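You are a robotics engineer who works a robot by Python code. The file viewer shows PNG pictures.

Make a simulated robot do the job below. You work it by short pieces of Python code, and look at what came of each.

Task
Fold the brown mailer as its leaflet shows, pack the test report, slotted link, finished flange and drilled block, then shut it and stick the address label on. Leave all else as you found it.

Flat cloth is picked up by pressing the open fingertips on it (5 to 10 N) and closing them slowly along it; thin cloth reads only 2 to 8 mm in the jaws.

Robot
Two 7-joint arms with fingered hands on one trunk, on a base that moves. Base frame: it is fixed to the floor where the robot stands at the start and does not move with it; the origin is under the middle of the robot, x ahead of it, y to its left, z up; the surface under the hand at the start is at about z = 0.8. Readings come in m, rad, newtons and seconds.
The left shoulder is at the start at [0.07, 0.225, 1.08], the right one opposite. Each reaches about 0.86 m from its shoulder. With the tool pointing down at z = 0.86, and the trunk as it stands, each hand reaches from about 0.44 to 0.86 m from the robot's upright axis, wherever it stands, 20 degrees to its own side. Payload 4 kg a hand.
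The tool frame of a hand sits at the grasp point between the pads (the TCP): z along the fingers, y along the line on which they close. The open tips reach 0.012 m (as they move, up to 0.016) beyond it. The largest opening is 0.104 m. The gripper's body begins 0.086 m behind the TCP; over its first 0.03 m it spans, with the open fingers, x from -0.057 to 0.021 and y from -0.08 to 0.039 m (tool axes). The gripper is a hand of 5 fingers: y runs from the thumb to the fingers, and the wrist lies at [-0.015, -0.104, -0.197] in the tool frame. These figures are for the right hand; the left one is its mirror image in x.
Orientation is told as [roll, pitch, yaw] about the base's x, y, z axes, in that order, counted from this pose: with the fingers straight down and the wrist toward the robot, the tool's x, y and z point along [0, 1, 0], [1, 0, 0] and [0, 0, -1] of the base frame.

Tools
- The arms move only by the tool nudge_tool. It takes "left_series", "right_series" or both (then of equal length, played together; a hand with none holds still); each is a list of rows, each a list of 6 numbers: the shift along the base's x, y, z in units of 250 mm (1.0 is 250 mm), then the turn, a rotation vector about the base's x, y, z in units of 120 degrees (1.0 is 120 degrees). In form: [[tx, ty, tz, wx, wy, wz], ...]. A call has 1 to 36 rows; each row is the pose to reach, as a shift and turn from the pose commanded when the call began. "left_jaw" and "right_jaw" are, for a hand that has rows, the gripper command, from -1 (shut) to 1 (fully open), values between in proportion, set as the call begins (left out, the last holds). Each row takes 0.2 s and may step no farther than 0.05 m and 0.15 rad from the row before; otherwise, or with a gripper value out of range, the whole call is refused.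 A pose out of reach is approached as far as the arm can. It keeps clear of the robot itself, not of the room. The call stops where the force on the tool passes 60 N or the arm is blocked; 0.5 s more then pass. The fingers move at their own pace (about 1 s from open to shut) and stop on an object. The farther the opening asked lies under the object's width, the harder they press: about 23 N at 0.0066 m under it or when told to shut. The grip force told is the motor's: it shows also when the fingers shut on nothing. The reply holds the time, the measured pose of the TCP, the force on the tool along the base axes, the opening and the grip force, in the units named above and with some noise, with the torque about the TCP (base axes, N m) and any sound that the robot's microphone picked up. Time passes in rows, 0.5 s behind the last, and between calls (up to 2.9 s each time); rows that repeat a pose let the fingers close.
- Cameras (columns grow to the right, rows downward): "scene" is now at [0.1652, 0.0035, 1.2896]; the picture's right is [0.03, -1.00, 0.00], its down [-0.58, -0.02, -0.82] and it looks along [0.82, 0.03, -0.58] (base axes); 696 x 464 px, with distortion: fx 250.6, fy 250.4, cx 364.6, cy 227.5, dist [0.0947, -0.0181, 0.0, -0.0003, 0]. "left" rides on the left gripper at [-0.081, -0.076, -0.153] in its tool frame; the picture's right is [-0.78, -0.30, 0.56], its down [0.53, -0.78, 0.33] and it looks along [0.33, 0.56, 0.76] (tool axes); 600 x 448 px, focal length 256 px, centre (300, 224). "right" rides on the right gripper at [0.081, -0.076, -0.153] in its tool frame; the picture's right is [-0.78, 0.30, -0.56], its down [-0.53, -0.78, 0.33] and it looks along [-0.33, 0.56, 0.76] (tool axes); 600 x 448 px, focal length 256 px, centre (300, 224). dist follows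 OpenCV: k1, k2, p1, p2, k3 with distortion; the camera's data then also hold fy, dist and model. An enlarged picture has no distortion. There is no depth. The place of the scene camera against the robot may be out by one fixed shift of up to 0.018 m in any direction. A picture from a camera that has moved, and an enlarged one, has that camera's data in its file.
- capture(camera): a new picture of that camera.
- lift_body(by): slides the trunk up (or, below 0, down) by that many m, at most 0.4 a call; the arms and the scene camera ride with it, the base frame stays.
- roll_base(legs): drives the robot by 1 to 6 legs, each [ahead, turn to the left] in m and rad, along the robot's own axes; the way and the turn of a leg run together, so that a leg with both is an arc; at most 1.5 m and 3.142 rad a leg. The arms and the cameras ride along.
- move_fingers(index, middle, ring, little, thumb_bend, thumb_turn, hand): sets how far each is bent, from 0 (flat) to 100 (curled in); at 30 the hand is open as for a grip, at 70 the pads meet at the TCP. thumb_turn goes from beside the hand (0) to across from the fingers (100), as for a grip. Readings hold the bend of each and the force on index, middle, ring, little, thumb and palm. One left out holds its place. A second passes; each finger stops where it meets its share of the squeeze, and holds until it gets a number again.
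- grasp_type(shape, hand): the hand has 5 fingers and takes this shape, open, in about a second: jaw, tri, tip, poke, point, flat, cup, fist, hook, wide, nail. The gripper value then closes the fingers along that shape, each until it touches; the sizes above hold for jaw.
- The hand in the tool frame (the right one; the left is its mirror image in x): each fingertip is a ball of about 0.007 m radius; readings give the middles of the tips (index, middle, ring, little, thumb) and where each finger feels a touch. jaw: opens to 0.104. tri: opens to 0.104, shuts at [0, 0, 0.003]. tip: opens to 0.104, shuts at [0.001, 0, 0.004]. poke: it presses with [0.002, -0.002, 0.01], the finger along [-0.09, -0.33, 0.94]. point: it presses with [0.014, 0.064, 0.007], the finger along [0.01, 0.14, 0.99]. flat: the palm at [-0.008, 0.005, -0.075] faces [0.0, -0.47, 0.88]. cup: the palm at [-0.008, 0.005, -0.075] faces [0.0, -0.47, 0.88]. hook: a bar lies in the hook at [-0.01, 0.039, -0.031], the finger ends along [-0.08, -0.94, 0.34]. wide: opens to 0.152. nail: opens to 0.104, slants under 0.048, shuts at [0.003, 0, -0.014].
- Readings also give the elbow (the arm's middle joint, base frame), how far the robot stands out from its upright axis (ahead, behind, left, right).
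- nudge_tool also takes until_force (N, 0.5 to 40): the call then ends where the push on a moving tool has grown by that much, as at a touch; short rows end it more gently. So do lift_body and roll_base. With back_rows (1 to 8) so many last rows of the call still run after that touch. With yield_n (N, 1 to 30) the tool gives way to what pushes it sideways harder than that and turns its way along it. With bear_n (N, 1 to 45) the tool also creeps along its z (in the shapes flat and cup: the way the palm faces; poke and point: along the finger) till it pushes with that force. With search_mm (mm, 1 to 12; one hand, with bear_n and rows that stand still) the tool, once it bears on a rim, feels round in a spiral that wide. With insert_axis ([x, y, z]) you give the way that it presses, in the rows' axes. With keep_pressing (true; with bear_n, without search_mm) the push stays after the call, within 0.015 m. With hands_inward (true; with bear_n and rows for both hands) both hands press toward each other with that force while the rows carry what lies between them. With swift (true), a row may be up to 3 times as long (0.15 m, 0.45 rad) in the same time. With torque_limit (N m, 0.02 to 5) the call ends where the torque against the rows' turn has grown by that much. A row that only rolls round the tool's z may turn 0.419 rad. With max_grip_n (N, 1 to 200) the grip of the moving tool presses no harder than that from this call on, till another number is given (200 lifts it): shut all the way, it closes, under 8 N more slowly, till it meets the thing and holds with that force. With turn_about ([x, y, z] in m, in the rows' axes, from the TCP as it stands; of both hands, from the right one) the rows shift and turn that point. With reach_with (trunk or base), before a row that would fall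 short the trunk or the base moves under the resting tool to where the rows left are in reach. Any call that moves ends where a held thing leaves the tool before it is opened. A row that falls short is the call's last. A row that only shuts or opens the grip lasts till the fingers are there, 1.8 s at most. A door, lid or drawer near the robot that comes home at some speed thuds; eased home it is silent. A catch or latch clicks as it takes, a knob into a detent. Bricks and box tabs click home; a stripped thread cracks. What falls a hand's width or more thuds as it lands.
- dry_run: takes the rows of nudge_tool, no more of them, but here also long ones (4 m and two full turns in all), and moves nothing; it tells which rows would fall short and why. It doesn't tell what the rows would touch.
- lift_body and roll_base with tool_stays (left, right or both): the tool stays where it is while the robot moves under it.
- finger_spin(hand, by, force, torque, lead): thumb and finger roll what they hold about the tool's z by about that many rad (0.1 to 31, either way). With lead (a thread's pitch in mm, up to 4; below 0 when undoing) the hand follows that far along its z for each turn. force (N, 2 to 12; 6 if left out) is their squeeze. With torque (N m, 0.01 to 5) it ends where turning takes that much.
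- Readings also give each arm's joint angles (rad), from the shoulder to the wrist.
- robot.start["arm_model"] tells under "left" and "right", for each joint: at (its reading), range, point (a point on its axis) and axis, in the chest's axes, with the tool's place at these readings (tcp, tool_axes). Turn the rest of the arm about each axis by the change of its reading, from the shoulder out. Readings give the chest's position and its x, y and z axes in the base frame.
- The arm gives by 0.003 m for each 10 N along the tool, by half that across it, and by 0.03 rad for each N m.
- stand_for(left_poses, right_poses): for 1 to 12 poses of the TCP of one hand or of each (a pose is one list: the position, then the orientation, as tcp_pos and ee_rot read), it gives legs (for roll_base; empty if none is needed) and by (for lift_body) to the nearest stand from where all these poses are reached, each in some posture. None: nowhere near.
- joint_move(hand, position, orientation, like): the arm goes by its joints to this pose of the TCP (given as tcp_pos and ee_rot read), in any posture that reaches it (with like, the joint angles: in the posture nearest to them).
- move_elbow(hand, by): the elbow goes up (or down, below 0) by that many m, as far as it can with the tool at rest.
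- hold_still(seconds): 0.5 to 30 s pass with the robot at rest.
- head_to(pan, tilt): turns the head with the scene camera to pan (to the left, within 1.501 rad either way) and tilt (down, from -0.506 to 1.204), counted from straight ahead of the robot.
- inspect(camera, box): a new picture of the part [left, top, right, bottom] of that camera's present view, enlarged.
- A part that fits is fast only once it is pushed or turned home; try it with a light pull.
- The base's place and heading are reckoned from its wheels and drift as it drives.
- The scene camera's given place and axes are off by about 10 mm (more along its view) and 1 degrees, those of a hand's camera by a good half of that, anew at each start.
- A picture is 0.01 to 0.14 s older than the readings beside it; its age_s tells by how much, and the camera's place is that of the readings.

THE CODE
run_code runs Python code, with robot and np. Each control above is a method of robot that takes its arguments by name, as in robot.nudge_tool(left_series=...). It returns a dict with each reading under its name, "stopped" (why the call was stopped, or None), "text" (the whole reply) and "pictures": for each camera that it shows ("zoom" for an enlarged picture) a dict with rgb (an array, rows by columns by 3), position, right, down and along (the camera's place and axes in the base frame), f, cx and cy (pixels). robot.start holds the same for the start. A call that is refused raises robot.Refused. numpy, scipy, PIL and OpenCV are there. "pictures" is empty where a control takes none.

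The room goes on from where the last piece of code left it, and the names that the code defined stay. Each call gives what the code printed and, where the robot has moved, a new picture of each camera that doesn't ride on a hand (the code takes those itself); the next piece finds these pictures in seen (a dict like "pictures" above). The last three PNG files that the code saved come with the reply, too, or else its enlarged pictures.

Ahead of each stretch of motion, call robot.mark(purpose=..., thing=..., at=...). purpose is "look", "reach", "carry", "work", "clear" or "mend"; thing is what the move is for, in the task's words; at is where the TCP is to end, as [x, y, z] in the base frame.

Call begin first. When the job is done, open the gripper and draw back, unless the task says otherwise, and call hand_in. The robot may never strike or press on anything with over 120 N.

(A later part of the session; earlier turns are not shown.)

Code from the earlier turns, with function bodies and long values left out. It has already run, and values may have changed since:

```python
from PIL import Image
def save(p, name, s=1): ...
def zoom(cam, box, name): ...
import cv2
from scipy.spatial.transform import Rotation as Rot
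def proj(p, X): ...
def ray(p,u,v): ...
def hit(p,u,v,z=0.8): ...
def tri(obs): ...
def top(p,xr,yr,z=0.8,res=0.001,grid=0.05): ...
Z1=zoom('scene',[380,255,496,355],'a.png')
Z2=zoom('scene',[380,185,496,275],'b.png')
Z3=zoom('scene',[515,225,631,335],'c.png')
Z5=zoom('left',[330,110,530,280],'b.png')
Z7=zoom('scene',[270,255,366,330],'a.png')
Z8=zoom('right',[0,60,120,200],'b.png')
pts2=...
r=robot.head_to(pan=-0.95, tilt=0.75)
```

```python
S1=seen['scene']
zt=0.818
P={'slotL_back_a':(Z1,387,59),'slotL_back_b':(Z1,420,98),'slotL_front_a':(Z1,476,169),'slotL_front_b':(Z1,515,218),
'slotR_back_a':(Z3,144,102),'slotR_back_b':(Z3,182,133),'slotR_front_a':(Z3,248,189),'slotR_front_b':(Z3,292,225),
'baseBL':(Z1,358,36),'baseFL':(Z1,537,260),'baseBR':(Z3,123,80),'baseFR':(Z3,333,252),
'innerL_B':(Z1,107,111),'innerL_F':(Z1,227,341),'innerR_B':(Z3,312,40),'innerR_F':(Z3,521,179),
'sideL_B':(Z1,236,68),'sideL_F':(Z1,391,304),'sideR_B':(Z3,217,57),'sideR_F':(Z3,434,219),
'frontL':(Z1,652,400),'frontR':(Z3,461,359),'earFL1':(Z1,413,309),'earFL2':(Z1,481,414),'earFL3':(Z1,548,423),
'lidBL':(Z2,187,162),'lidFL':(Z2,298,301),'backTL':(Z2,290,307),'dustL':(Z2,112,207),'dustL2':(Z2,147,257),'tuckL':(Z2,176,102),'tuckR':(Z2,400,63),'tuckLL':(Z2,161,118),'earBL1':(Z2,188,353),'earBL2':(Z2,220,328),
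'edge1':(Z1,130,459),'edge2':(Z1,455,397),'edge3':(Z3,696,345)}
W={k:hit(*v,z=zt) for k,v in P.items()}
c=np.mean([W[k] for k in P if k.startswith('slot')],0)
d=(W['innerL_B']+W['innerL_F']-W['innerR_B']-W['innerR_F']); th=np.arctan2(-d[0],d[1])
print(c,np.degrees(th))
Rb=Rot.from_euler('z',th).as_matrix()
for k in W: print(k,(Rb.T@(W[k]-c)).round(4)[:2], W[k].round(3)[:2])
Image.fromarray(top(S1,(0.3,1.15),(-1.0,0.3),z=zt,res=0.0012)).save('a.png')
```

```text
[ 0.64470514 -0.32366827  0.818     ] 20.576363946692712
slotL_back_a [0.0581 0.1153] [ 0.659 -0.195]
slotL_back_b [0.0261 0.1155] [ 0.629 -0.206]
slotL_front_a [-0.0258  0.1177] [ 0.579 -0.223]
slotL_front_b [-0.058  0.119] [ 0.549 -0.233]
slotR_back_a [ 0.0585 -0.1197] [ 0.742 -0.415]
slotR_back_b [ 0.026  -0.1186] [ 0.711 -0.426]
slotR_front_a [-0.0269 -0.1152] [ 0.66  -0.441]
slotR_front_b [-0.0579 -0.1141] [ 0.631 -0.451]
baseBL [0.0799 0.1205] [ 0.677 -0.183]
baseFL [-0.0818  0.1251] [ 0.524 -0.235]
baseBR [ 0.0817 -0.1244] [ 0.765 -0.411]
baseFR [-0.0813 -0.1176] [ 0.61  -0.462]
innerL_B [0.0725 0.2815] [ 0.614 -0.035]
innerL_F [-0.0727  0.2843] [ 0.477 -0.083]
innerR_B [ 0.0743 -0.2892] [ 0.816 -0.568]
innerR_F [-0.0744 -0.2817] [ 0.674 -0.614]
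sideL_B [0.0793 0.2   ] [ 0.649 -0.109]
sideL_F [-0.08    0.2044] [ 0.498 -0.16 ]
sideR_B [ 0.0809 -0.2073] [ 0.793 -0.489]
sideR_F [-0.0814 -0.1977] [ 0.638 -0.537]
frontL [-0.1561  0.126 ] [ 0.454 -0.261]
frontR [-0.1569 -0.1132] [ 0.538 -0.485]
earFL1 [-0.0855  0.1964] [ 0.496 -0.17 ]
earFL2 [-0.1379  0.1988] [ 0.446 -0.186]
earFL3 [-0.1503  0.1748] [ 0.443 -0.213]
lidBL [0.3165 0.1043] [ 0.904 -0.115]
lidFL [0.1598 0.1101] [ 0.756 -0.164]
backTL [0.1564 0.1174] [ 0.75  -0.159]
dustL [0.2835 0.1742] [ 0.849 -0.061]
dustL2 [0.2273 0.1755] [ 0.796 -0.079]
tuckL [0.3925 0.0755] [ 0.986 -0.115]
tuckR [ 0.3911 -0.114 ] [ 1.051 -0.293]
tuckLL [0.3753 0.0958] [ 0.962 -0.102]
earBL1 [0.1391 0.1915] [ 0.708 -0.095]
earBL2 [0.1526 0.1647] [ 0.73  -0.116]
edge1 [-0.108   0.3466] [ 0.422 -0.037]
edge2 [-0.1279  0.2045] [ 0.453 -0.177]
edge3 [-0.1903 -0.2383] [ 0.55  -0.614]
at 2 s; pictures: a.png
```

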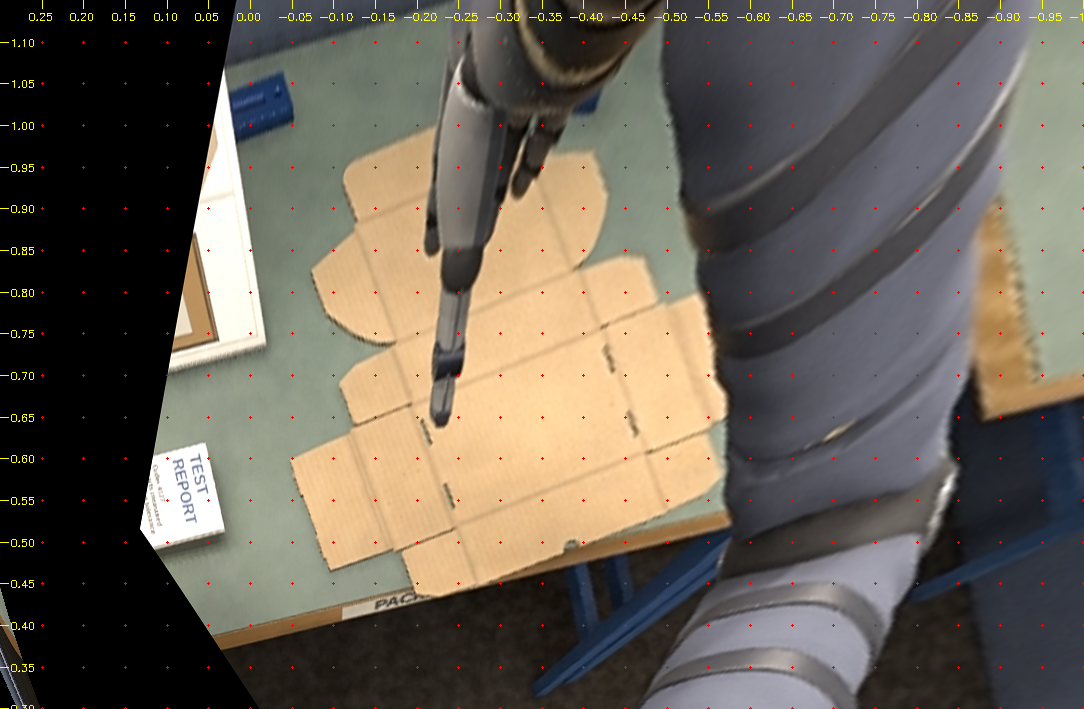

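```python
from scipy.optimize import least_squares
AM=robot.start['arm_model']
R_N=np.array([[0,1,0],[1,0,0],[0,0,-1.]]).T
def rv(a): return Rot.from_rotvec(a).as_matrix()
def Rx(d): return rv([np.radians(d),0,0])
def Ry(d): return rv([0,np.radians(d),0])
def Rz(d): return rv([0,0,np.radians(d)])
def rod(a,t):
    K=np.array([[0,-a[2],a[1]],[a[2],0,-a[0]],[-a[1],a[0],0]]); return np.eye(3)+np.sin(t)*K+(1-np.cos(t))*K@K
for h in AM:
    AM[h]['A']=np.array([np.array(a)/np.linalg.norm(a) for a in AM[h]['axis']]); AM[h]['P']=np.array(AM[h]['point'])
def fk(h,q,full=False):
    m=AM[h]; R=np.eye(3); t=np.zeros(3); pts=[]; axs=[]
    for i in range(7):
        a=m['A'][i]; p=m['P'][i]
        pts.append(R@p+t); axs.append(R@a)
        Ri=rod(a,q[i]-m['at'][i]); ti=p-Ri@p
        t=R@ti+t; R=R@Ri
    pos=R@np.array(m['tcp'])+t; Rt=R@np.array(m['tool_axes']).T
    return (pos,Rt,np.array(pts),np.array(axs)) if full else (pos,Rt)
def ik(h,pos,Rt,q0=None,it=60):
    m=AM[h]; lo,hi=np.array(m['range']).T; q=np.clip(np.array(m['at'] if q0 is None else q0,float),lo,hi)
    for k in range(it):
        p,R,pts,axs=fk(h,q,True)
        e=np.r_[pos-p,0.3*Rot.from_matrix(Rt@R.T).as_rotvec()]
        if np.linalg.norm(e)<3e-4: break
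        J=np.vstack([np.cross(axs,p-pts).T,0.3*axs.T])
        free=np.ones(7,bool)
        for _ in range(3):
            Jf=J*free; dq=Jf.T@np.linalg.solve(Jf@Jf.T+1e-4*np.eye(6),e)
            bad=((q<=lo+1e-6)&(dq<0))|((q>=hi-1e-6)&(dq>0))
            if not bad.any(): break
            free&=~bad
        q=np.clip(q+dq*min(1,0.3/(np.abs(dq).max()+1e-9)),lo,hi)
    return q,np.linalg.norm(e),pts
for h in AM:
    p=AM[h]['P']; print(np.linalg.norm(p[3]-p[1]),np.linalg.norm(p[5]-p[3]),np.linalg.norm(p[5]-np.array(AM[h]['tcp'])), np.array(AM[h]['tool_axes'])@(p[5]-np.array(AM[h]['tcp'])))
# left-hand poses in the box frame (mirror for right)
tests={
'hold':([0,0.06,0.012],np.eye(3)),
'hold_yaw':([0,0.06,0.012],Rz(-45)),
'front0':([-0.11,0.09,0.02],Ry(-30)),
'front1':([-0.0,0.09,0.07],Ry(0)),
'side0':([0,0.25,0.045],Rz(-90)@Ry(-40)),
'side0b':([0,0.25,0.045],Rz(-60)@Ry(-40)),
'side1':([0,0.08,0.15],Rz(-90)@Ry(-10)),
'side2':([0,0.08,0.03],Rz(-90)@Ry(10)),
'dust0':([0.26,0.13,0.045],Rz(-90)@Ry(-40)),
'dust0b':([0.22,0.13,0.045],Rz(-50)@Ry(-40)),
'lidtop':([0.05,0.0,0.3],Ry(-30)),
'lidtop2':([0.05,0.0,0.25],Ry(0)),
'tuck':([-0.08,0.0,0.1],Ry(-10)),
'far':([0.42,0.0,0.02],Ry(-20)),
}
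for D in (0.52,0.58,0.64):
  for dz in (0,0.1,0.2,0.3):
    out=[]
    for k,(p,R) in tests.items():
        pos=np.array(p)+[D,0,0.818-1.079-dz]
        q,e,pts=ik('left',pos,R@R_N)
        out.append('%s:%s'%(k,'ok(%.1f,e%.2f)'%(q[5],pts[3][2]+1.079+dz-0.818) if e<1e-3 else 'X%.3f'%e))
    print(D,dz,' '.join(out))
```

```text
0.330584240398722 0.3106235824917355 0.2236807770015117 [ 0.01500927 -0.10448178 -0.19720895]
0.3306351614695569 0.3105806497513971 0.22363407611542566 [-0.015      -0.10441972 -0.19718956]
0.52 0 hold:ok(-1.8,e0.08) hold_yaw:ok(-1.4,e0.08) front0:X0.007 front1:ok(-1.9,e0.11) side0:ok(-1.7,e0.06) side0b:ok(-1.0,e0.05) side1:ok(-1.6,e0.13) side2:ok(-1.6,e0.12) dust0:X0.100 dust0b:ok(-0.8,e0.08) lidtop:ok(-1.9,e0.26) lidtop2:ok(-1.9,e0.29) tuck:ok(-2.0,e0.20) far:X0.110
0.52 0.1 hold:ok(-1.6,e0.13) hold_yaw:ok(-1.2,e0.14) front0:ok(-1.5,e0.10) front1:ok(-1.7,e0.16) side0:ok(-1.7,e0.14) side0b:ok(-1.0,e0.13) side1:ok(-1.5,e0.19) side2:ok(-1.5,e0.18) dust0:X0.121 dust0b:ok(-0.7,e0.16) lidtop:ok(-1.8,e0.27) lidtop2:ok(-1.9,e0.29) tuck:ok(-1.9,e0.16) far:X0.125
0.52 0.2 hold:ok(-1.3,e0.20) hold_yaw:ok(-0.9,e0.22) front0:ok(-1.2,e0.18) front1:ok(-1.4,e0.22) side0:ok(-1.7,e0.24) side0b:ok(-1.0,e0.21) side1:ok(-1.3,e0.26) side2:ok(-1.3,e0.25) dust0:X0.155 dust0b:X0.005 lidtop:ok(-1.7,e0.30) lidtop2:ok(-1.8,e0.32) tuck:ok(-1.7,e0.20) far:X0.153
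0.52 0.3 hold:ok(-1.0,e0.28) hold_yaw:ok(-0.7,e0.30) front0:ok(-1.0,e0.26) front1:ok(-1.2,e0.29) side0:X0.036 side0b:ok(1.0,e0.38) side1:ok(-1.2,e0.34) side2:ok(-1.1,e0.33) dust0:X0.201 dust0b:X0.071 lidtop:ok(-1.5,e0.34) lidtop2:ok(-1.6,e0.37) tuck:ok(-1.4,e0.27) far:X0.197
0.58 0 hold:ok(-1.7,e0.09) hold_yaw:ok(-1.4,e0.09) front0:ok(-1.6,e0.03) front1:ok(-1.8,e0.12) side0:ok(-1.7,e0.09) side0b:ok(-1.1,e0.05) side1:ok(-1.7,e0.16) side2:ok(-1.6,e0.14) dust0:X0.153 dust0b:ok(-0.9,e0.14) lidtop:ok(-1.7,e0.25) lidtop2:ok(-1.8,e0.28) tuck:ok(-2.0,e0.14) far:X0.168
0.58 0.1 hold:ok(-1.5,e0.15) hold_yaw:ok(-1.1,e0.16) front0:ok(-1.4,e0.10) front1:ok(-1.6,e0.17) side0:ok(-1.7,e0.18) side0b:ok(-1.0,e0.13) side1:ok(-1.5,e0.21) side2:ok(-1.5,e0.20) dust0:X0.174 dust0b:X0.021 lidtop:ok(-1.6,e0.27) lidtop2:ok(-1.7,e0.30) tuck:ok(-1.8,e0.16) far:X0.181
0.58 0.2 hold:ok(-1.2,e0.21) hold_yaw:ok(-0.9,e0.23) front0:ok(-1.1,e0.17) front1:ok(-1.3,e0.23) side0:X0.022 side0b:ok(-1.1,e0.21) side1:ok(-1.4,e0.28) side2:ok(-1.3,e0.27) dust0:X0.205 dust0b:X0.070 lidtop:ok(-1.5,e0.31) lidtop2:ok(-1.6,e0.33) tuck:ok(-1.6,e0.22) far:X0.206
0.58 0.3 hold:ok(-0.9,e0.29) hold_yaw:ok(-0.6,e0.32) front0:ok(-0.9,e0.25) front1:ok(-1.1,e0.30) side0:X0.064 side0b:ok(-1.3,e0.32) side1:ok(-1.2,e0.35) side2:ok(-1.1,e0.35) dust0:X0.246 dust0b:X0.129 lidtop:ok(-1.3,e0.35) lidtop2:ok(-1.4,e0.38) tuck:ok(-1.3,e0.28) far:X0.250
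0.64 0 hold:ok(-1.5,e0.11) hold_yaw:ok(-1.3,e0.11) front0:ok(-1.5,e0.04) front1:ok(-1.6,e0.13) side0:X0.002 side0b:ok(-1.1,e0.07) side1:ok(-1.7,e0.20) side2:ok(-1.6,e0.17) dust0:X0.199 dust0b:X0.059 lidtop:ok(-1.5,e0.25) lidtop2:ok(-1.7,e0.29) tuck:ok(-1.8,e0.13) far:X0.225
0.64 0.1 hold:ok(-1.3,e0.16) hold_yaw:ok(-1.1,e0.17) front0:ok(-1.3,e0.10) front1:ok(-1.4,e0.18) side0:X0.031 side0b:ok(-1.1,e0.14) side1:ok(-1.5,e0.25) side2:ok(-1.4,e0.23) dust0:X0.227 dust0b:X0.089 lidtop:ok(-1.5,e0.28) lidtop2:ok(-1.6,e0.32) tuck:ok(-1.6,e0.17) far:X0.237
0.64 0.2 hold:ok(-1.1,e0.23) hold_yaw:ok(-0.9,e0.25) front0:ok(-1.0,e0.17) front1:ok(-1.2,e0.25) side0:X0.064 side0b:ok(-1.2,e0.24) side1:ok(-1.4,e0.31) side2:ok(-1.3,e0.31) dust0:X0.258 dust0b:X0.137 lidtop:ok(-1.4,e0.32) lidtop2:ok(-1.5,e0.36) tuck:ok(-1.4,e0.23) far:X0.260
0.64 0.3 hold:ok(-0.8,e0.32) hold_yaw:ok(-0.6,e0.34) front0:ok(-0.8,e0.25) front1:ok(-1.0,e0.32) side0:X0.117 side0b:X0.042 side1:ok(-1.3,e0.40) side2:X0.036 dust0:X0.295 dust0b:X0.191 lidtop:ok(-1.2,e0.37) lidtop2:ok(-1.3,e0.41) tuck:ok(-1.2,e0.30) far:X0.299
at 2 s; pictures: none, as the robot has not moved
```

```python
def brief(r,hs=('left','right')):
    print('t',r['time'],'stopped:',r['stopped'],'base',r.get('robot x, y, heading'),'chest',r['chest position'])
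    for h in hs:
        print(' ',h,'pos',r[h+'_tcp_pos'],'rot',r[h+'_ee_rot'],'F',r[h+'_ft_force'],'T',r[h+'_ft_torque'],'open',r[h+'_opening'],'grip',r[h+'_gripper_force'],'ff',r[h+'_finger forces'],'elb',r[h+'_elbow'])
    known=set(robot.start.keys())
    for k in r:
        if k not in known: print('  ',k,':',r[k])
robot.mark(purpose='reach', thing='brown mailer', at=[0.655,-0.483,1.13])
r=robot.lift_body(by=0.12)
r=robot.roll_base(legs=[[0,-1.316],[0.521,0],[0,1.665]]); brief(r)
r=robot.head_to(pan=0.0,tilt=0.85); ST=r
print(r['text'])
```

```text
t 14.2 stopped: None base [0.1346, -0.5136, 0.29] chest [0.1357, -0.5183, 1.2002]
  left pos [0.513, -0.1578, 1.1128] rot [0.0, 0.001, 0.291] F [-0.8, 0.3, -0.2] T [0.01, -0.01, 0.0] open 0.1039 grip 0.1 ff [0.0, 0.0, 0.1, 0.0, 0.0, 0.0] elb [0.2699, 0.0045, 1.0962]
  right pos [0.6576, -0.5285, 1.133] rot [0.001, -0.001, 0.291] F [0.5, 0.3, 0.3] T [0.0, 0.01, -0.02] open 0.1037 grip 0.0 ff [0.0, 0.0, 0.0, 0.1, 0.0, 0.0] elb [0.5755, -0.8157, 1.1357]
time: 15.8
left_tcp_pos: [0.5132, -0.1578, 1.1128]
left_ee_rot: [0.0, 0.001, 0.291]
left_ft_force: [-0.2, -0.7, 0.1]
left_ft_torque: [0.0, -0.01, -0.01]
left_opening: 0.1039
left_gripper_force: 0.1
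left_shape: jaw
left_bend: [30.0, 30.0, 30.0, 30.0, 30.0, 97.0]
left_finger forces: [0.1, 0.0, 0.0, 0.0, 0.0, 0.1]
left_fingertips: [[-0.0057, 0.0574, 0.0025], [0.0108, 0.0591, 0.0048], [0.0273, 0.0605, 0.0005], [0.0428, 0.0576, -0.0189], [-0.0006, -0.059, 0.0024]]
left_joint angles: [1.025, 0.824, -0.459, 2.257, 1.026, -2.007, 0.878]
left_elbow: [0.2699, 0.0045, 1.0962]
right_tcp_pos: [0.6574, -0.5286, 1.133]
right_ee_rot: [0.001, -0.001, 0.289]
right_ft_force: [0.1, 0.7, 0.4]
right_ft_torque: [0.0, 0.0, 0.01]
right_opening: 0.1037
right_gripper_force: 0.0
right_shape: jaw
right_bend: [30.0, 30.0, 30.0, 30.0, 30.0, 97.0]
right_finger forces: [0.0, 0.1, 0.0, 0.1, 0.1, 0.1]
right_fingertips: [[0.0055, 0.0579, 0.0032], [-0.0113, 0.0591, 0.004], [-0.0277, 0.0591, -0.0004], [-0.0435, 0.0574, -0.0191], [0.0, -0.059, 0.0026]]
right_joint angles: [1.276, 0.639, -0.745, 2.112, 0.984, -2.011, 1.025]
right_elbow: [0.5755, -0.8157, 1.1357]
trunk travel left (down, up): [-0.695, 0.245]
robot x, y, heading: [0.1346, -0.5136, 0.288]
stands out: [0.573, 0.27, 0.54, 0.489]
chest position: [0.1356, -0.5179, 1.2002]
chest axes: [[0.9583, 0.2857, -0.0002], [-0.2857, 0.9583, 0.0], [0.0001, 0.0001, 1.0]]
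head pan, tilt: [-0.002, 0.852]
at 16 s; pictures: scene
```

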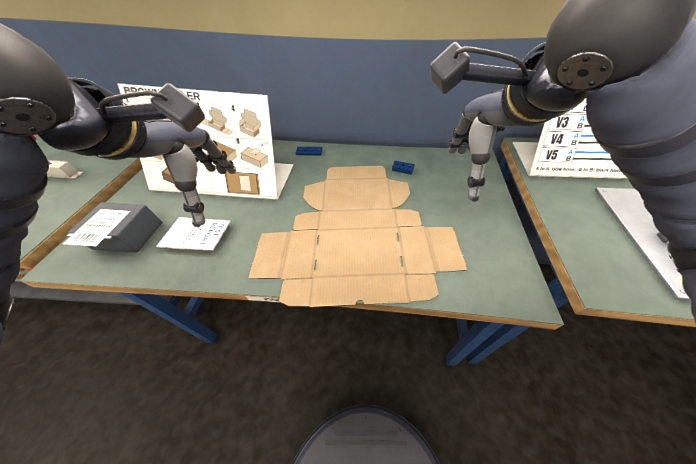

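```python
S2=seen['scene']
zoom('scene',[140,195,256,272],'a.png')
zoom('scene',[255,125,435,215],'b.png')
L2=robot.capture(camera='left')['pictures']['left']; R2=robot.capture(camera='right')['pictures']['right']
Image.fromarray(np.hstack([L2['rgb'],R2['rgb']])).save('c.png')
```

```text
at 16 s; pictures: a.png, b.png, c.png
```

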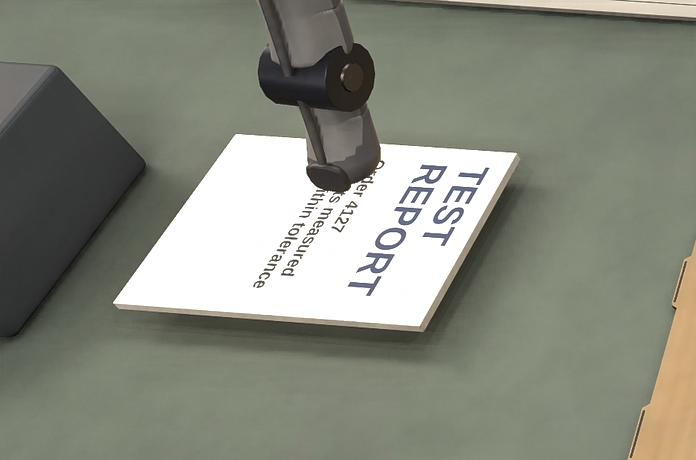

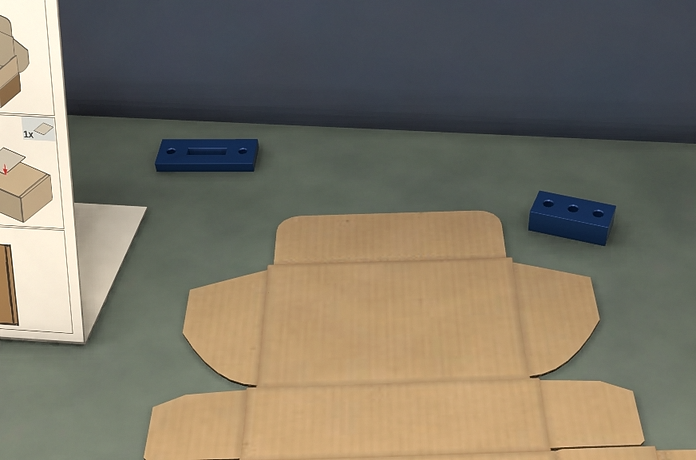

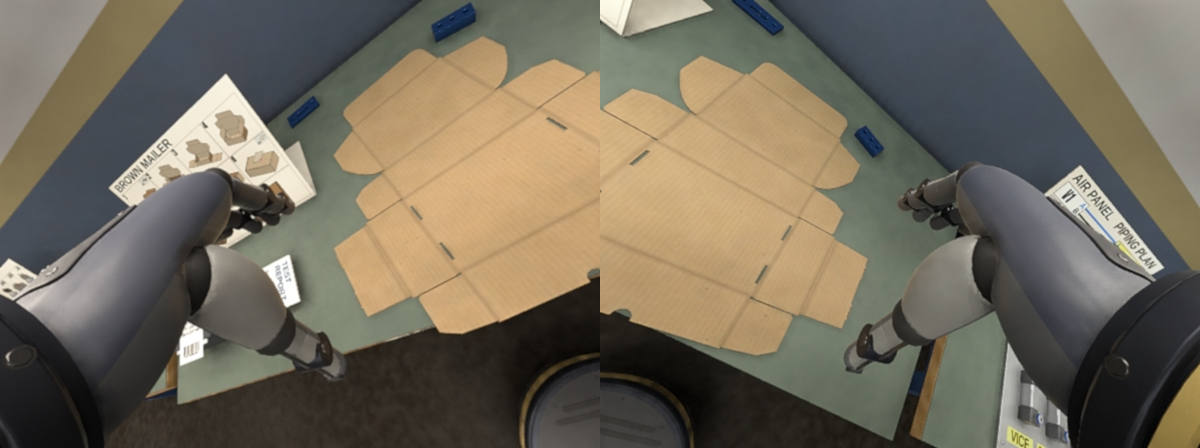

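```python
ZS=zoom('scene',[240,158,476,314],'a.png')
ZL=zoom('left',[315,20,600,345],'b.png')
ZR=zoom('right',[0,45,285,370],'c.png')
print(ZL['rgb'].shape)
```

```text
(448, 600, 3)
at 16 s; pictures: a.png, b.png, c.png
```

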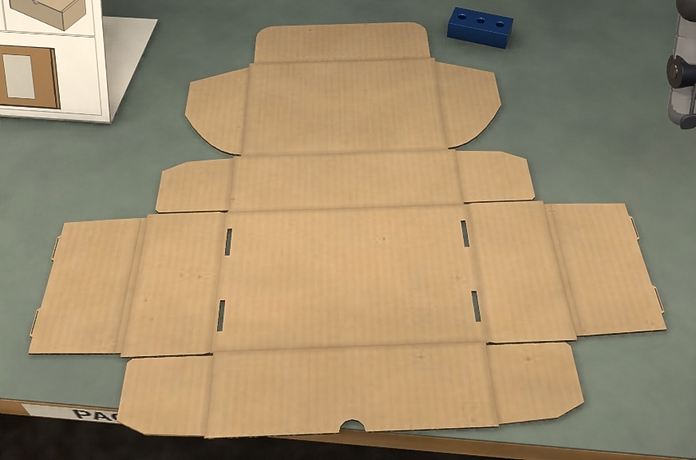

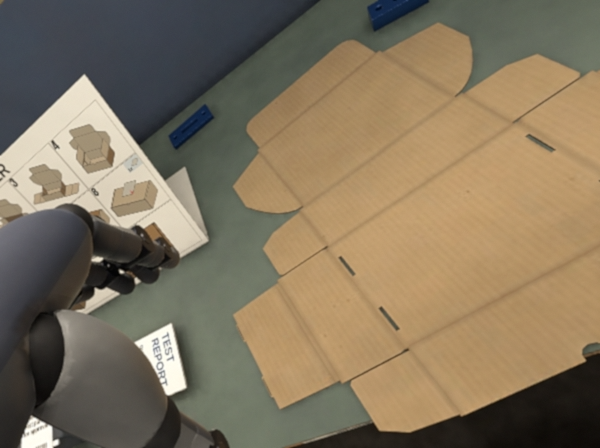

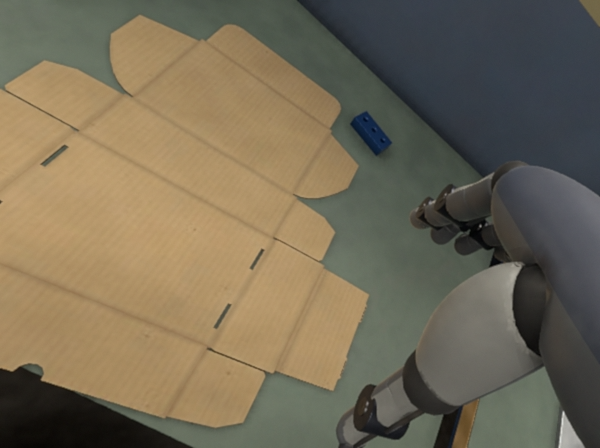

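```python
def tool(r,h):
    return np.array(r[h+'_tcp_pos']), Rot.from_euler('xyz',r[h+'_ee_rot']).as_matrix()@R_N
def tips(r,h):
    p,R=tool(r,h); return p+np.array(r[h+'_fingertips'])@R.T
def ovtips(z,r,hs=('left','right')):
    im=z['rgb'].copy()
    for h in hs:
        for t in tips(r,h):
            uv=proj(z,t); d=(t-z['position'])@z['along']
            if d>0.02 and abs(uv[0])<3000 and abs(uv[1])<3000:
                cv2.circle(im,(int(round(uv[0])),int(round(uv[1]))),int(z['f']*0.007/d),(255,0,0),1)
    return im
def zm(cam,box): return robot.inspect(camera=cam,box=[int(b) for b in box])['pictures']['zoom']
T1=zm('scene',[150,135,266,235]); T2=zm('scene',[420,115,536,215])
T3=zm('left',[230,170,400,390]); T4=zm('right',[200,170,370,390])
Image.fromarray(ovtips(T1,ST)).save('a.png');Image.fromarray(ovtips(T2,ST)).save('b.png')
Image.fromarray(np.hstack([ovtips(T3,ST,['left']),ovtips(T4,ST,['right'])])).save('c.png')
print(proj(T1,tips(ST,'left')),proj(T2,tips(ST,'right')),proj(T3,tips(ST,'left')),proj(T4,tips(ST,'right')))
```

```text
[[445.01535889 165.87277279]
 [405.81284199 168.20312815]
 [359.24609993 156.78841613]
 [290.74328251 117.83369932]
 [304.88564879 388.88608981]] [[227.8010703  164.73434156]
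 [269.53620488 164.84903025]
 [314.92719363 154.85348468]
 [373.64518677 113.03574661]
 [325.27861494 363.77292679]] [[246.84649723  79.59742599]
 [219.86489767  99.9059786 ]
 [184.87514084 114.53329724]
 [127.72104421 124.75605537]
 [341.37265678 382.52617005]] [[362.46970847  74.3855466 ]
 [391.56933007  94.77896793]
 [425.91585318 111.75895127]
 [483.62050897 120.53920055]
 [273.69567905 376.77622217]]
at 16 s; pictures: a.png, b.png, c.png
```

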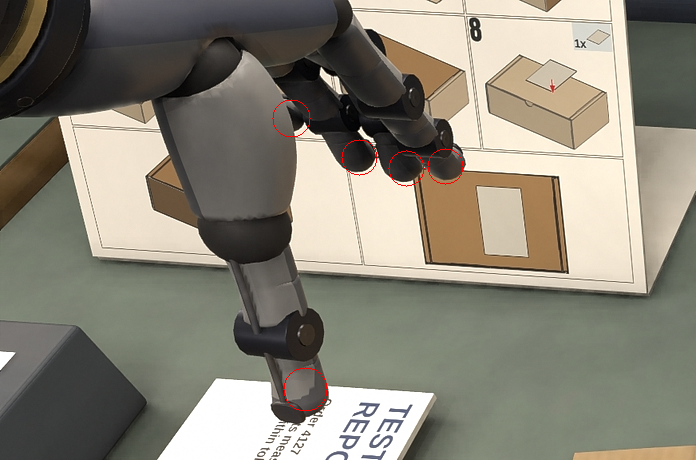

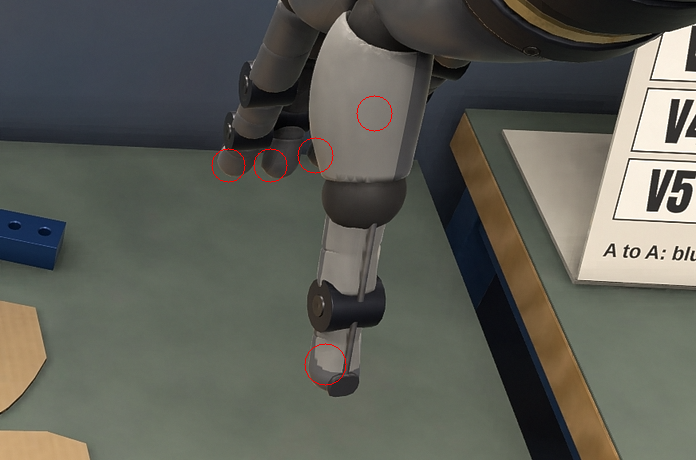

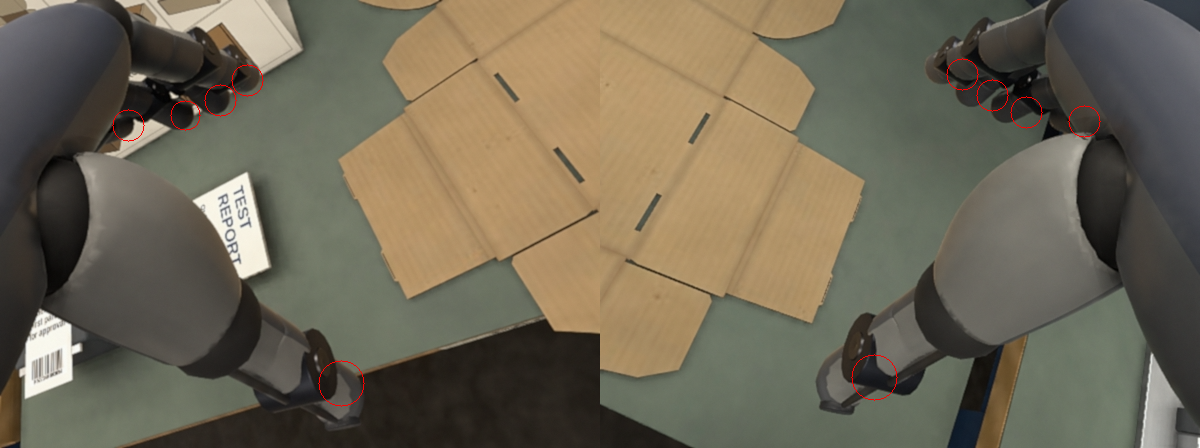

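```python
def corr(p,c):
    q=dict(p); M=np.array([p['right'],p['down'],p['along']]).T
    q['position']=np.array(p['position'])+M@c[:3]; M2=M@rv(c[3:6])
    q['right'],q['down'],q['along']=M2.T; return q
obsB={ # name: list of (cam,pic,side,u,v)
'slotB':[('s',ZS,1,228.5,242),('s',ZS,-1,464.5,233.5),('l',ZL,1,346.5,266),('l',ZL,-1,541,143),('r',ZR,1,54.5,156),('r',ZR,-1,257.5,259),('l',T3,1,506,87),('r',T4,-1,99.5,128)],
'slotF':[('s',ZS,1,220.5,315),('s',ZS,-1,476,306),('l',ZL,1,389,319),('r',ZR,-1,222.5,316),('l',T3,1,569,165),('r',T4,-1,48,213)],
'innB':[('s',ZS,1,64,223),('s',ZS,-1,624,203.5),('l',ZL,1,234,315),('r',ZR,-1,368.5,295),('l',T3,1,339,160),('r',T4,-1,264,181)],
'innF':[('s',ZS,1,29,353),('s',ZS,-1,666,329),('l',ZL,1,280,408),('r',ZR,-1,333,390),('l',T3,1,408,298),('r',T4,-1,211,322)],
'dust':[('s',ZS,1,190,82),('s',ZS,-1,495,72),('l',ZL,1,233,187),('l',ZL,-1,439,23),('r',ZR,1,140,14),('r',ZR,-1,358.5,167)],
'fw':[('s',ZS,1,205,437),('s',ZS,-1,500,424),('l',ZL,1,461,415),('r',ZR,-1,166,417)],
'lidT':[('s',ZS,1,250,64),('s',ZS,-1,435,58),('l',ZL,1,258,150),('l',ZL,-1,380,52),('r',ZR,1,202,40),('r',ZR,-1,331,130)],
}
tl=tips(ST,'left'); tr=tips(ST,'right')
obsT=[('s',T1,tl[0],446,164),('s',T1,tl[1],404,165),('s',T1,tl[2],357,155),('s',T1,tl[4],301,395),
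('s',T2,tr[0],233,161),('s',T2,tr[1],275,161),('s',T2,tr[4],333,368),
('l',T3,tl[0],246,81),('l',T3,tl[1],218,100),('l',T3,tl[2],178,115),('l',T3,tl[4],340,392),
('r',T4,tr[0],340,68),('r',T4,tr[1],372,91),('r',T4,tr[2],407,109),('r',T4,tr[4],240,383)]
names=list(obsB)
x0=np.r_[np.zeros(18),0.64,-0.33,0.818,0.32,[0.042,0.117,-0.042,0.117,0.073,0.284,-0.073,0.284,0.28,0.177,-0.156,0.12,0.316,0.108]]
def res(x):
    C={'s':x[0:6],'l':x[6:12],'r':x[12:18]}; o=x[18:21]; R=rv([0,0,x[21]]); out=[]
    for i,n in enumerate(names):
        for cam,p,s,u,v in obsB[n]:
            X=o+R@np.array([x[22+2*i],s*x[23+2*i],0]); out+=list((proj(corr(p,C[cam]),X)-[u,v])/1.0)
    for cam,p,X,u,v in obsT: out+=list((proj(corr(p,C[cam]),X)-[u,v])/4)
    out+=list(x[0:3]/0.012)+list(x[3:6]/0.017)+list(x[6:9]/0.006)+list(x[9:12]/0.01)+list(x[12:15]/0.006)+list(x[15:18]/0.01)
    out+=[(x[22]+x[24])/1e-4]
    return np.array(out)
sol=least_squares(res,x0); x=sol.x
np.set_printoptions(suppress=True,linewidth=200)
print(x[:18].reshape(3,6).round(4)); print(x[18:22],np.degrees(x[21])); print(dict(zip(names,x[22:].reshape(-1,2).round(4).tolist()))); print(sol.fun.round(1))
print(np.sqrt(np.diag(np.linalg.inv(sol.jac.T@sol.jac)))[18:22])
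CAL={'scene':x[0:6],'left':x[6:12],'right':x[12:18]}
```

```text
[[ 0.0043 -0.0113  0.0025 -0.0251 -0.0105 -0.0004]
 [ 0.0006  0.0003  0.005   0.0031  0.0006 -0.0106]
 [ 0.0072  0.0018  0.0042  0.0027  0.0112  0.0018]]
[ 0.67222665 -0.33695257  0.80177341  0.33355337] 19.11120029104239
{'slotB': [0.0423, 0.1174], 'slotF': [-0.0423, 0.1172], 'innB': [0.0732, 0.2849], 'innF': [-0.0732, 0.2842], 'dust': [0.2834, 0.1826], 'fw': [-0.1565, 0.1209], 'lidT': [0.3139, 0.1127]}
[-0.2 -0.3  0.7 -0.1  0.4 -0.1 -0.5  0.2  0.1 -0.6 -0.3  0.1  0.4  0.4  0.1  0.3  0.7  0.6  0.3  0.1  0.1 -0.4  0.1  0.2 -0.1  0.3  0.4 -0.4  0.5  0.1  0.4  0.2 -0.4 -0.1  0.1 -0.2  0.1 -0.1  0.1
  0.1 -0.2 -0.3  0.  -0.4  0.3  0.3 -0.3  0.3  0.1 -0.2  0.2  0.1 -0.3  0.1 -0.5  0.6 -0.  -0.2 -0.1 -0.4 -0.6  0.3  0.4 -1.1 -0.5 -0.6 -0.7  0.6 -0.2 -0.1 -0.   0.4 -0.1 -0.2 -0.9  0.1  0.4  0.4
 -0.3 -0.4  0.1 -0.6  0.2  1.  -0.8  0.1 -0.   0.4  0.1  0.1  0.6 -0.   0.6 -0.5  0.8 -0.5 -0.5 -0.1 -0.3 -0.4 -0.2 -0.   0.8 -0.1 -0.4  0.4 -0.1  0.7 -0.6  0.2 -0.6 -0.   0.3 -0.6  0.4 -0.9  0.2
 -1.5 -0.6 -0.   0.1  0.1  0.8  0.3  0.1 -1.1  1.2  0.3  0.7  0.3  1.1  0.2  0. ]
[0.00261044 0.00109571 0.00407682 0.00302323]
at 16 s; pictures: none, as the robot has not moved
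```

```python
from scipy.spatial.transform import Slerp
from scipy.ndimage import uniform_filter1d
BO=np.array([0.6722,-0.3370,0.799]); BTH=0.33355   # box frame: origin on the table under the base's middle
def RB(): return rv([0,0,BTH])
def fB(p): return BO+np.asarray(p,float)@RB().T
def tB(p): return (np.asarray(p,float)-BO)@RB()
def ori(yaw=0,tilt=0,roll=0):
    # in box frame: yaw about Z, tilt>0 points fingers forward, roll about the forward axis
    return RB()@Rz(yaw)@Rx(roll)@Ry(-tilt)@R_N
def pose(p,R,off=(0,0,0)):
    # pose whose tool point off sits at box point p
    return (fB(p)-R@np.asarray(off,float),R)
def cur(h): return tool(ST,h)
def dense(wps,v,w):
    P=[wps[0][0]];Q=[Rot.from_matrix(wps[0][1]).as_quat()]
    for a,b in zip(wps[:-1],wps[1:]):
        vv=b[2] if len(b)>2 else v
        ang=Rot.from_matrix(b[1]@a[1].T).magnitude()
        n=max(1,int(np.ceil(20*max(np.linalg.norm(b[0]-a[0])/vv,ang/w))))
        sl=Slerp([0,1],Rot.from_matrix([a[1],b[1]]))
        for t in np.arange(1,n+1)/n:
            P.append(a[0]+(b[0]-a[0])*t); q=sl(t).as_quat(); Q.append(q if q@Q[-1]>0 else -q)
    return np.array(P),np.array(Q)
def path(h,wps,v=0.042,w=0.135,sm=1.5,start=None):
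    P,Q=dense([start or cur(h)]+list(wps),v,w); k=int(20*sm)//2*2+1
    A=np.hstack([P,Q]); A=np.vstack([np.repeat(A[:1],k//2,0),A,np.repeat(A[-1:],k//2,0)])
    return uniform_filter1d(A,k,axis=0,mode='nearest')
def nrows(A): return max(1,int(np.ceil((len(A)-1)/20)))
def sample(A,n):
    idx=np.arange(1,n+1)/n*(len(A)-1)
    B=np.stack([np.interp(idx,np.arange(len(A)),A[:,i]) for i in range(7)],1)
    return [(b[:3],Rot.from_quat(b[3:]).as_matrix()) for b in B]
def torows(ps,ref):
    return [[float(x) for x in np.r_[(p-ref[0])/0.25,Rot.from_matrix(R@ref[1].T).as_rotvec()/np.radians(120)]] for p,R in ps]
def plan(L=None,R=None,v=0.042,w=0.135,sm=1.5,hold=0):
    A={h:path(h,x,v,w,sm) for h,x in (('left',L),('right',R)) if x}
    n=max(nrows(a) for a in A.values())
    out={h:sample(a,n) for h,a in A.items()}
    return {h:o+[o[-1]]*hold for h,o in out.items()}
def dry(L=None,R=None,**k):
    pl=plan(L,R,**k); kw={}
    for h,ps in pl.items():
        if len(ps)>36: ps=[ps[int(i)] for i in np.linspace(0,len(ps)-1,36)]
        kw[h+'_series']=torows(ps,cur(h))
    r=robot.dry_run(**kw); print('rows',len(next(iter(pl.values()))),r['text']); return r
def rep(r=None,hs=('left','right')):
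    r=r or ST
    print('t',r['time'],'stopped:',r['stopped'])
    for h in hs:
        p,R=tool(r,h); e=Rot.from_matrix(RB().T@R@R_N.T).as_euler('ZXY',degrees=True)
        print(' ',h,'B',tB(p).round(4),'yaw,tilt,roll',np.round([e[0],-e[2],e[1]],1),'F',(np.array(r[h+'_ft_force'])@RB()).round(1),'T',(np.array(r[h+'_ft_torque'])@RB()).round(2),'open',r[h+'_opening'],'grip',r[h+'_gripper_force'],'ff',r[h+'_finger forces'],'elb',tB(r[h+'_elbow']).round(2))
    known=set(robot.start.keys())
    for k in r:
        if k not in known: print('  ',k,':',r[k])
    for l in r['text'].split('\n'):
        if l.split(':')[0] not in r: print('  |',l)
def go(L=None,R=None,lj=None,rj=None,v=0.042,w=0.135,sm=1.5,hold=0,quiet=False,**kw):
    global ST
    pl=plan(L,R,v,w,sm,hold); n=len(next(iter(pl.values()))); ref={h:cur(h) for h in pl}
    m=int(np.ceil(n/36)); cuts=np.linspace(0,n,m+1).astype(int)
    for a,b in zip(cuts[:-1],cuts[1:]):
        k=dict(kw)
        for h in pl: k[h+'_series']=torows(pl[h][a:b],ref[h]); ref[h]=pl[h][b-1]
        if lj is not None and a==0: k['left_jaw']=lj
        if rj is not None and a==0: k['right_jaw']=rj
        ST=robot.nudge_tool(**k)
        if ST['stopped']: break
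    if not quiet: rep(hs=list(pl))
    return ST
def do(name,**kw):
    global ST
    ST=getattr(robot,name)(**kw); return ST
def mark(purpose,thing,at): robot.mark(purpose=purpose,thing=thing,at=[float(a) for a in at])
def jaw(op): return float(np.clip(op/0.104*2-1,-1,1))
def cap(cam): return corr(robot.capture(camera=cam)['pictures'][cam],CAL[cam])
def zc(cam,box): return corr(zm(cam,box),CAL[cam])
def zat(cam,pB,half=0.12):
    # enlarged picture round a box point
    p=robot.capture(camera=cam)['pictures'][cam]; X=fB(pB); uv=proj(corr(p,CAL[cam]),X); d=(X-p['position'])@p['along']
    s=p['f']*half/d; H,Wd=p['rgb'].shape[:2]
    b=[max(0,uv[0]-s),max(0,uv[1]-s*H/Wd),min(Wd,uv[0]+s),min(H,uv[1]+s*H/Wd)]
    return zc(cam,b)
ZSc=corr(ZS,CAL['scene'])
for n,(u,v) in {'e1':(0,399),'e2':(118,411),'e3':(400,434),'e4':(640,457),'fw':(205,437),'corner':(213,353),'cornerR':(486,343),'bL':(226,211),'bR':(463,203),'sideB':(147,215),'sideF':(121,356),'ear1':(126,361),'ear2':(117,420),'ear3':(145,434),'lidL':(241,155),'lidR':(449,149),'tuck':(340,24),'bear1':(161,171),'bear2':(155,208),'bear3':(187,162),'dust2':(186,116),'dust3':(208,142)}.items():
    print(n,tB(hit(ZSc,u,v,0.799 if n[0]=='e' and n[1].isdigit() else 0.802)).round(4))
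```

```text
e1 [-0.115   0.2991  0.    ]
e2 [-0.1301  0.1966 -0.    ]
e3 [-0.16   -0.0389  0.    ]
e4 [-0.1871 -0.2299  0.    ]
fw [-0.1571  0.1205  0.003 ]
corner [-0.0805  0.1211  0.003 ]
cornerR [-0.0809 -0.1206  0.003 ]
bL [0.0817 0.1229 0.003 ]
bR [ 0.0814 -0.1199  0.003 ]
sideB [0.08   0.2029 0.003 ]
sideF [-0.08    0.2019  0.003 ]
ear1 [-0.0851  0.1966  0.003 ]
ear2 [-0.1394  0.195   0.003 ]
ear3 [-0.1525  0.1699  0.003 ]
lidL [0.1601 0.113  0.003 ]
lidR [ 0.1587 -0.1139  0.003 ]
tuck [0.3876 0.0016 0.003 ]
bear1 [0.1403 0.197  0.003 ]
bear2 [0.0889 0.1961 0.003 ]
bear3 [0.1523 0.1707 0.003 ]
dust2 [0.2246 0.1802 0.003 ]
dust3 [0.1817 0.1509 0.003 ]
at 16 s; pictures: none, as the robot has not moved
```

```python
THL=np.array([-0.0006,-0.059,0.0024]); THR=np.array([0.0,-0.059,0.0026])
rep()
RL=ori(-20,45); RR=ori(30,0)
Lw=[pose([-0.2,0.12,0.07],ori(-20,40),THL),pose([-0.185,0.10,0.005],RL,THL)]
Rw=[pose([0.03,-0.075,0.10],RR),pose([0.03,-0.075,0.028],RR)]
dry(Lw,Rw)
dry(Lw+[pose([-0.155,0.10,-0.012],RL,THL),pose([-0.13,0.10,0.05],RL,THL),pose([-0.05,0.10,0.065],RL,THL)],Rw)
```

```text
t 15.8 stopped: None
  left B [-0.0916  0.2214  0.3138] yaw,tilt,roll [-2.4 -0.1  0. ] F [-0.4 -0.6  0.1] T [-0.   -0.01 -0.01] open 0.1039 grip 0.1 ff [0.1, 0.0, 0.0, 0.0, 0.0, 0.1] elb [-0.27  0.45  0.3 ]
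  right B [-0.0767 -0.1762  0.334 ] yaw,tilt,roll [-2.6  0.1  0.1] F [0.3 0.6 0.4] T [0.   0.   0.01] open 0.1037 grip 0.0 ff [0.0, 0.1, 0.0, 0.1, 0.1, 0.1] elb [-0.25 -0.42  0.34]
rows 10 left hand would fall short: row 3, 4, 5, 6, 7, 8, 9, 10 (row 3: joint 4 at its end (1 is at the shoulder); short by 0.01 m and 0.035 rad; another posture of the arm reaches the last pose; with reach_with the robot looks for a place from which the rows are in reach)
left fingertips at the last pose, as now bent (base frame): [[0.547, -0.309, 0.886], [0.549, -0.292, 0.886], [0.547, -0.275, 0.89], [0.531, -0.259, 0.901], [0.464, -0.301, 0.804]]
right fingertips at the last pose, as now bent (base frame): [[0.759, -0.351, 0.823], [0.772, -0.361, 0.822], [0.785, -0.372, 0.826], [0.795, -0.383, 0.845], [0.687, -0.443, 0.824]]
rows 14 left hand would fall short: row 3, 4, 5, 6, 7, 8, 9, 10, 11 (row 3: joint 4 at its end (1 is at the shoulder); short by 0.016 m and 0.052 rad; another posture of the arm reaches the last pose; with reach_with the robot looks for a place from which the rows are in reach)
left fingertips at the last pose, as now bent (base frame): [[0.674, -0.265, 0.946], [0.676, -0.248, 0.946], [0.674, -0.231, 0.95], [0.659, -0.215, 0.961], [0.591, -0.257, 0.864]]
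right fingertips at the last pose, as now bent (base frame): [[0.759, -0.351, 0.823], [0.772, -0.361, 0.822], [0.785, -0.372, 0.826], [0.795, -0.383, 0.845], [0.687, -0.443, 0.824]]
at 16 s; pictures: scene
```

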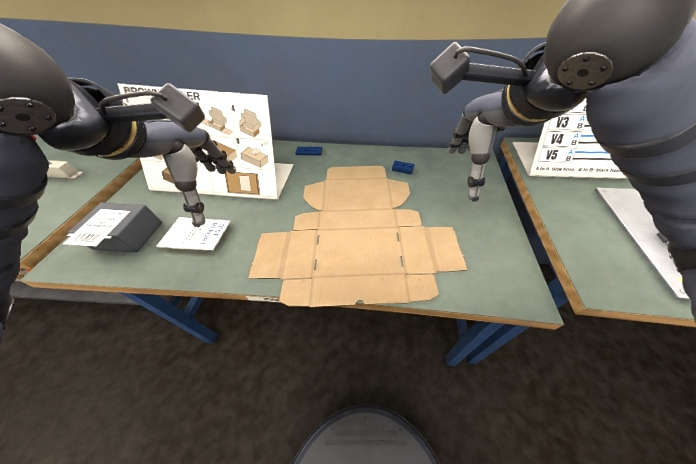

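```python
RL=ori(-30,42)
Lw=[pose([-0.17,0.17,0.13],ori(-20,10),THL),pose([-0.19,0.11,0.04],ori(-30,35),THL),pose([-0.182,0.10,0.002],RL,THL)]
dry(Lw,Rw)
dry(Lw+[pose([-0.155,0.10,-0.012],RL,THL),pose([-0.13,0.10,0.05],RL,THL),pose([-0.05,0.10,0.065],RL,THL)],Rw)
```

```text
rows 11 every row is in reach
left fingertips at the last pose, as now bent (base frame): [[0.551, -0.323, 0.879], [0.556, -0.306, 0.879], [0.557, -0.289, 0.883], [0.545, -0.272, 0.895], [0.467, -0.3, 0.801]]
right fingertips at the last pose, as now bent (base frame): [[0.759, -0.351, 0.823], [0.772, -0.361, 0.822], [0.785, -0.372, 0.826], [0.795, -0.383, 0.845], [0.687, -0.443, 0.824]]
rows 15 every row is in reach
left fingertips at the last pose, as now bent (base frame): [[0.676, -0.28, 0.942], [0.681, -0.263, 0.942], [0.682, -0.246, 0.946], [0.67, -0.229, 0.958], [0.591, -0.257, 0.864]]
right fingertips at the last pose, as now bent (base frame): [[0.759, -0.351, 0.823], [0.772, -0.361, 0.822], [0.785, -0.372, 0.826], [0.795, -0.383, 0.845], [0.687, -0.443, 0.824]]
at 16 s; pictures: scene
```

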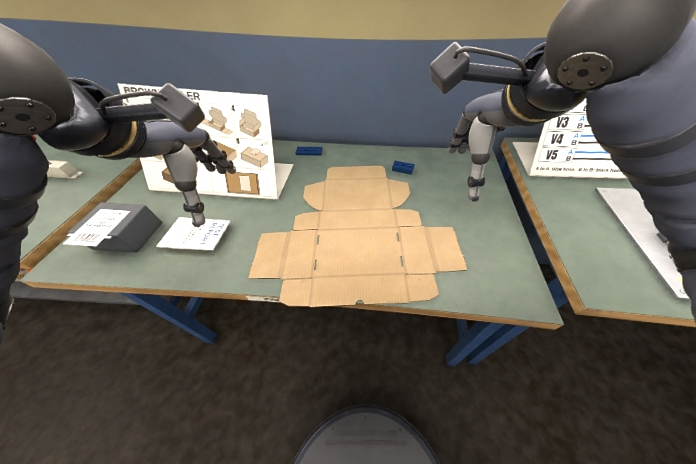

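```python
mark('reach','brown mailer',Lw[-1][0])
go(Lw,Rw,rj=jaw(0.03))
mark('work','brown mailer',fB([0.03,-0.075,0.014]))
do('nudge_tool',right_series=[[0]*6]*9,bear_n=8,keep_pressing=True); rep()
print(tB(tips(ST,'right')).round(4)); print(tB(tips(ST,'left')).round(4))
Image.fromarray(ovtips(zat('scene',[-0.1,0.05,0],0.16),ST)).save('a.png')
Image.fromarray(ovtips(cap('left'),ST)).save('b.png')
```

```text
t 18.5 stopped: None
  left B [-0.1472  0.0804  0.0453] yaw,tilt,roll [-30.   41.9   0.3] F [ 0.3  0.1 -0.7] T [0.01 0.03 0.01] open 0.1039 grip 0.1 ff [0.1, 0.1, 0.0, 0.0, 0.0, 0.0] elb [-0.51  0.44  0.15]
  right B [ 0.0306 -0.076   0.0263] yaw,tilt,roll [29.9  0.1  0.1] F [0.9 0.  0. ] T [ 0.03 -0.01 -0.01] open 0.029 grip 0.1 ff [0.1, 0.1, 0.0, 0.1, 0.0, 0.0] elb [-0.27 -0.36  0.22]
   left joints allow a turn about the tool's z of : [1.745, -1.396]
   right joints allow a turn about the tool's z of : [2.443, -1.571]
t 20.5 stopped: None
  left B [-0.1466  0.0801  0.0464] yaw,tilt,roll [-30.   41.9   0.3] F [ 0.2 -0.7 -0.7] T [-0.    0.05 -0.01] open 0.1039 grip 0.0 ff [0.0, 0.0, 0.1, 0.0, 0.1, 0.1] elb [-0.51  0.44  0.15]
  right B [ 0.03   -0.0741  0.016 ] yaw,tilt,roll [29.9  0.1  0.1] F [-1.   0.4  8.4] T [-0.1   0.2   0.02] open 0.0299 grip 0.1 ff [0.4, 0.3, 0.1, 0.0, 7.4, 0.1] elb [-0.27 -0.36  0.22]
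   left_mean force : [-0.08, -0.05, -0.02]
   right_mean force : [-0.38, -0.41, 5.01]
   right_still pressing with : 8
   right_touch : [[0.0093, 0.0236, 0.0125], [-0.0074, 0.0203, 0.0117], None, None, [0.0044, -0.0266, 0.0121]]
   right joints allow a turn about the tool's z of : [2.269, -1.571]
[[ 0.0469 -0.0576  0.0117]
 [ 0.0546 -0.073   0.012 ]
 [ 0.0622 -0.0864  0.0156]
 [ 0.0724 -0.099   0.0273]
 [ 0.0094 -0.0856  0.0128]]
[[-0.1111  0.0529  0.0828]
 [-0.1004  0.0657  0.0823]
 [-0.0938  0.0809  0.0865]
 [-0.0992  0.1019  0.0991]
 [-0.1835  0.1009  0.0052]]
at 21 s; pictures: scene, a.png, b.png
```

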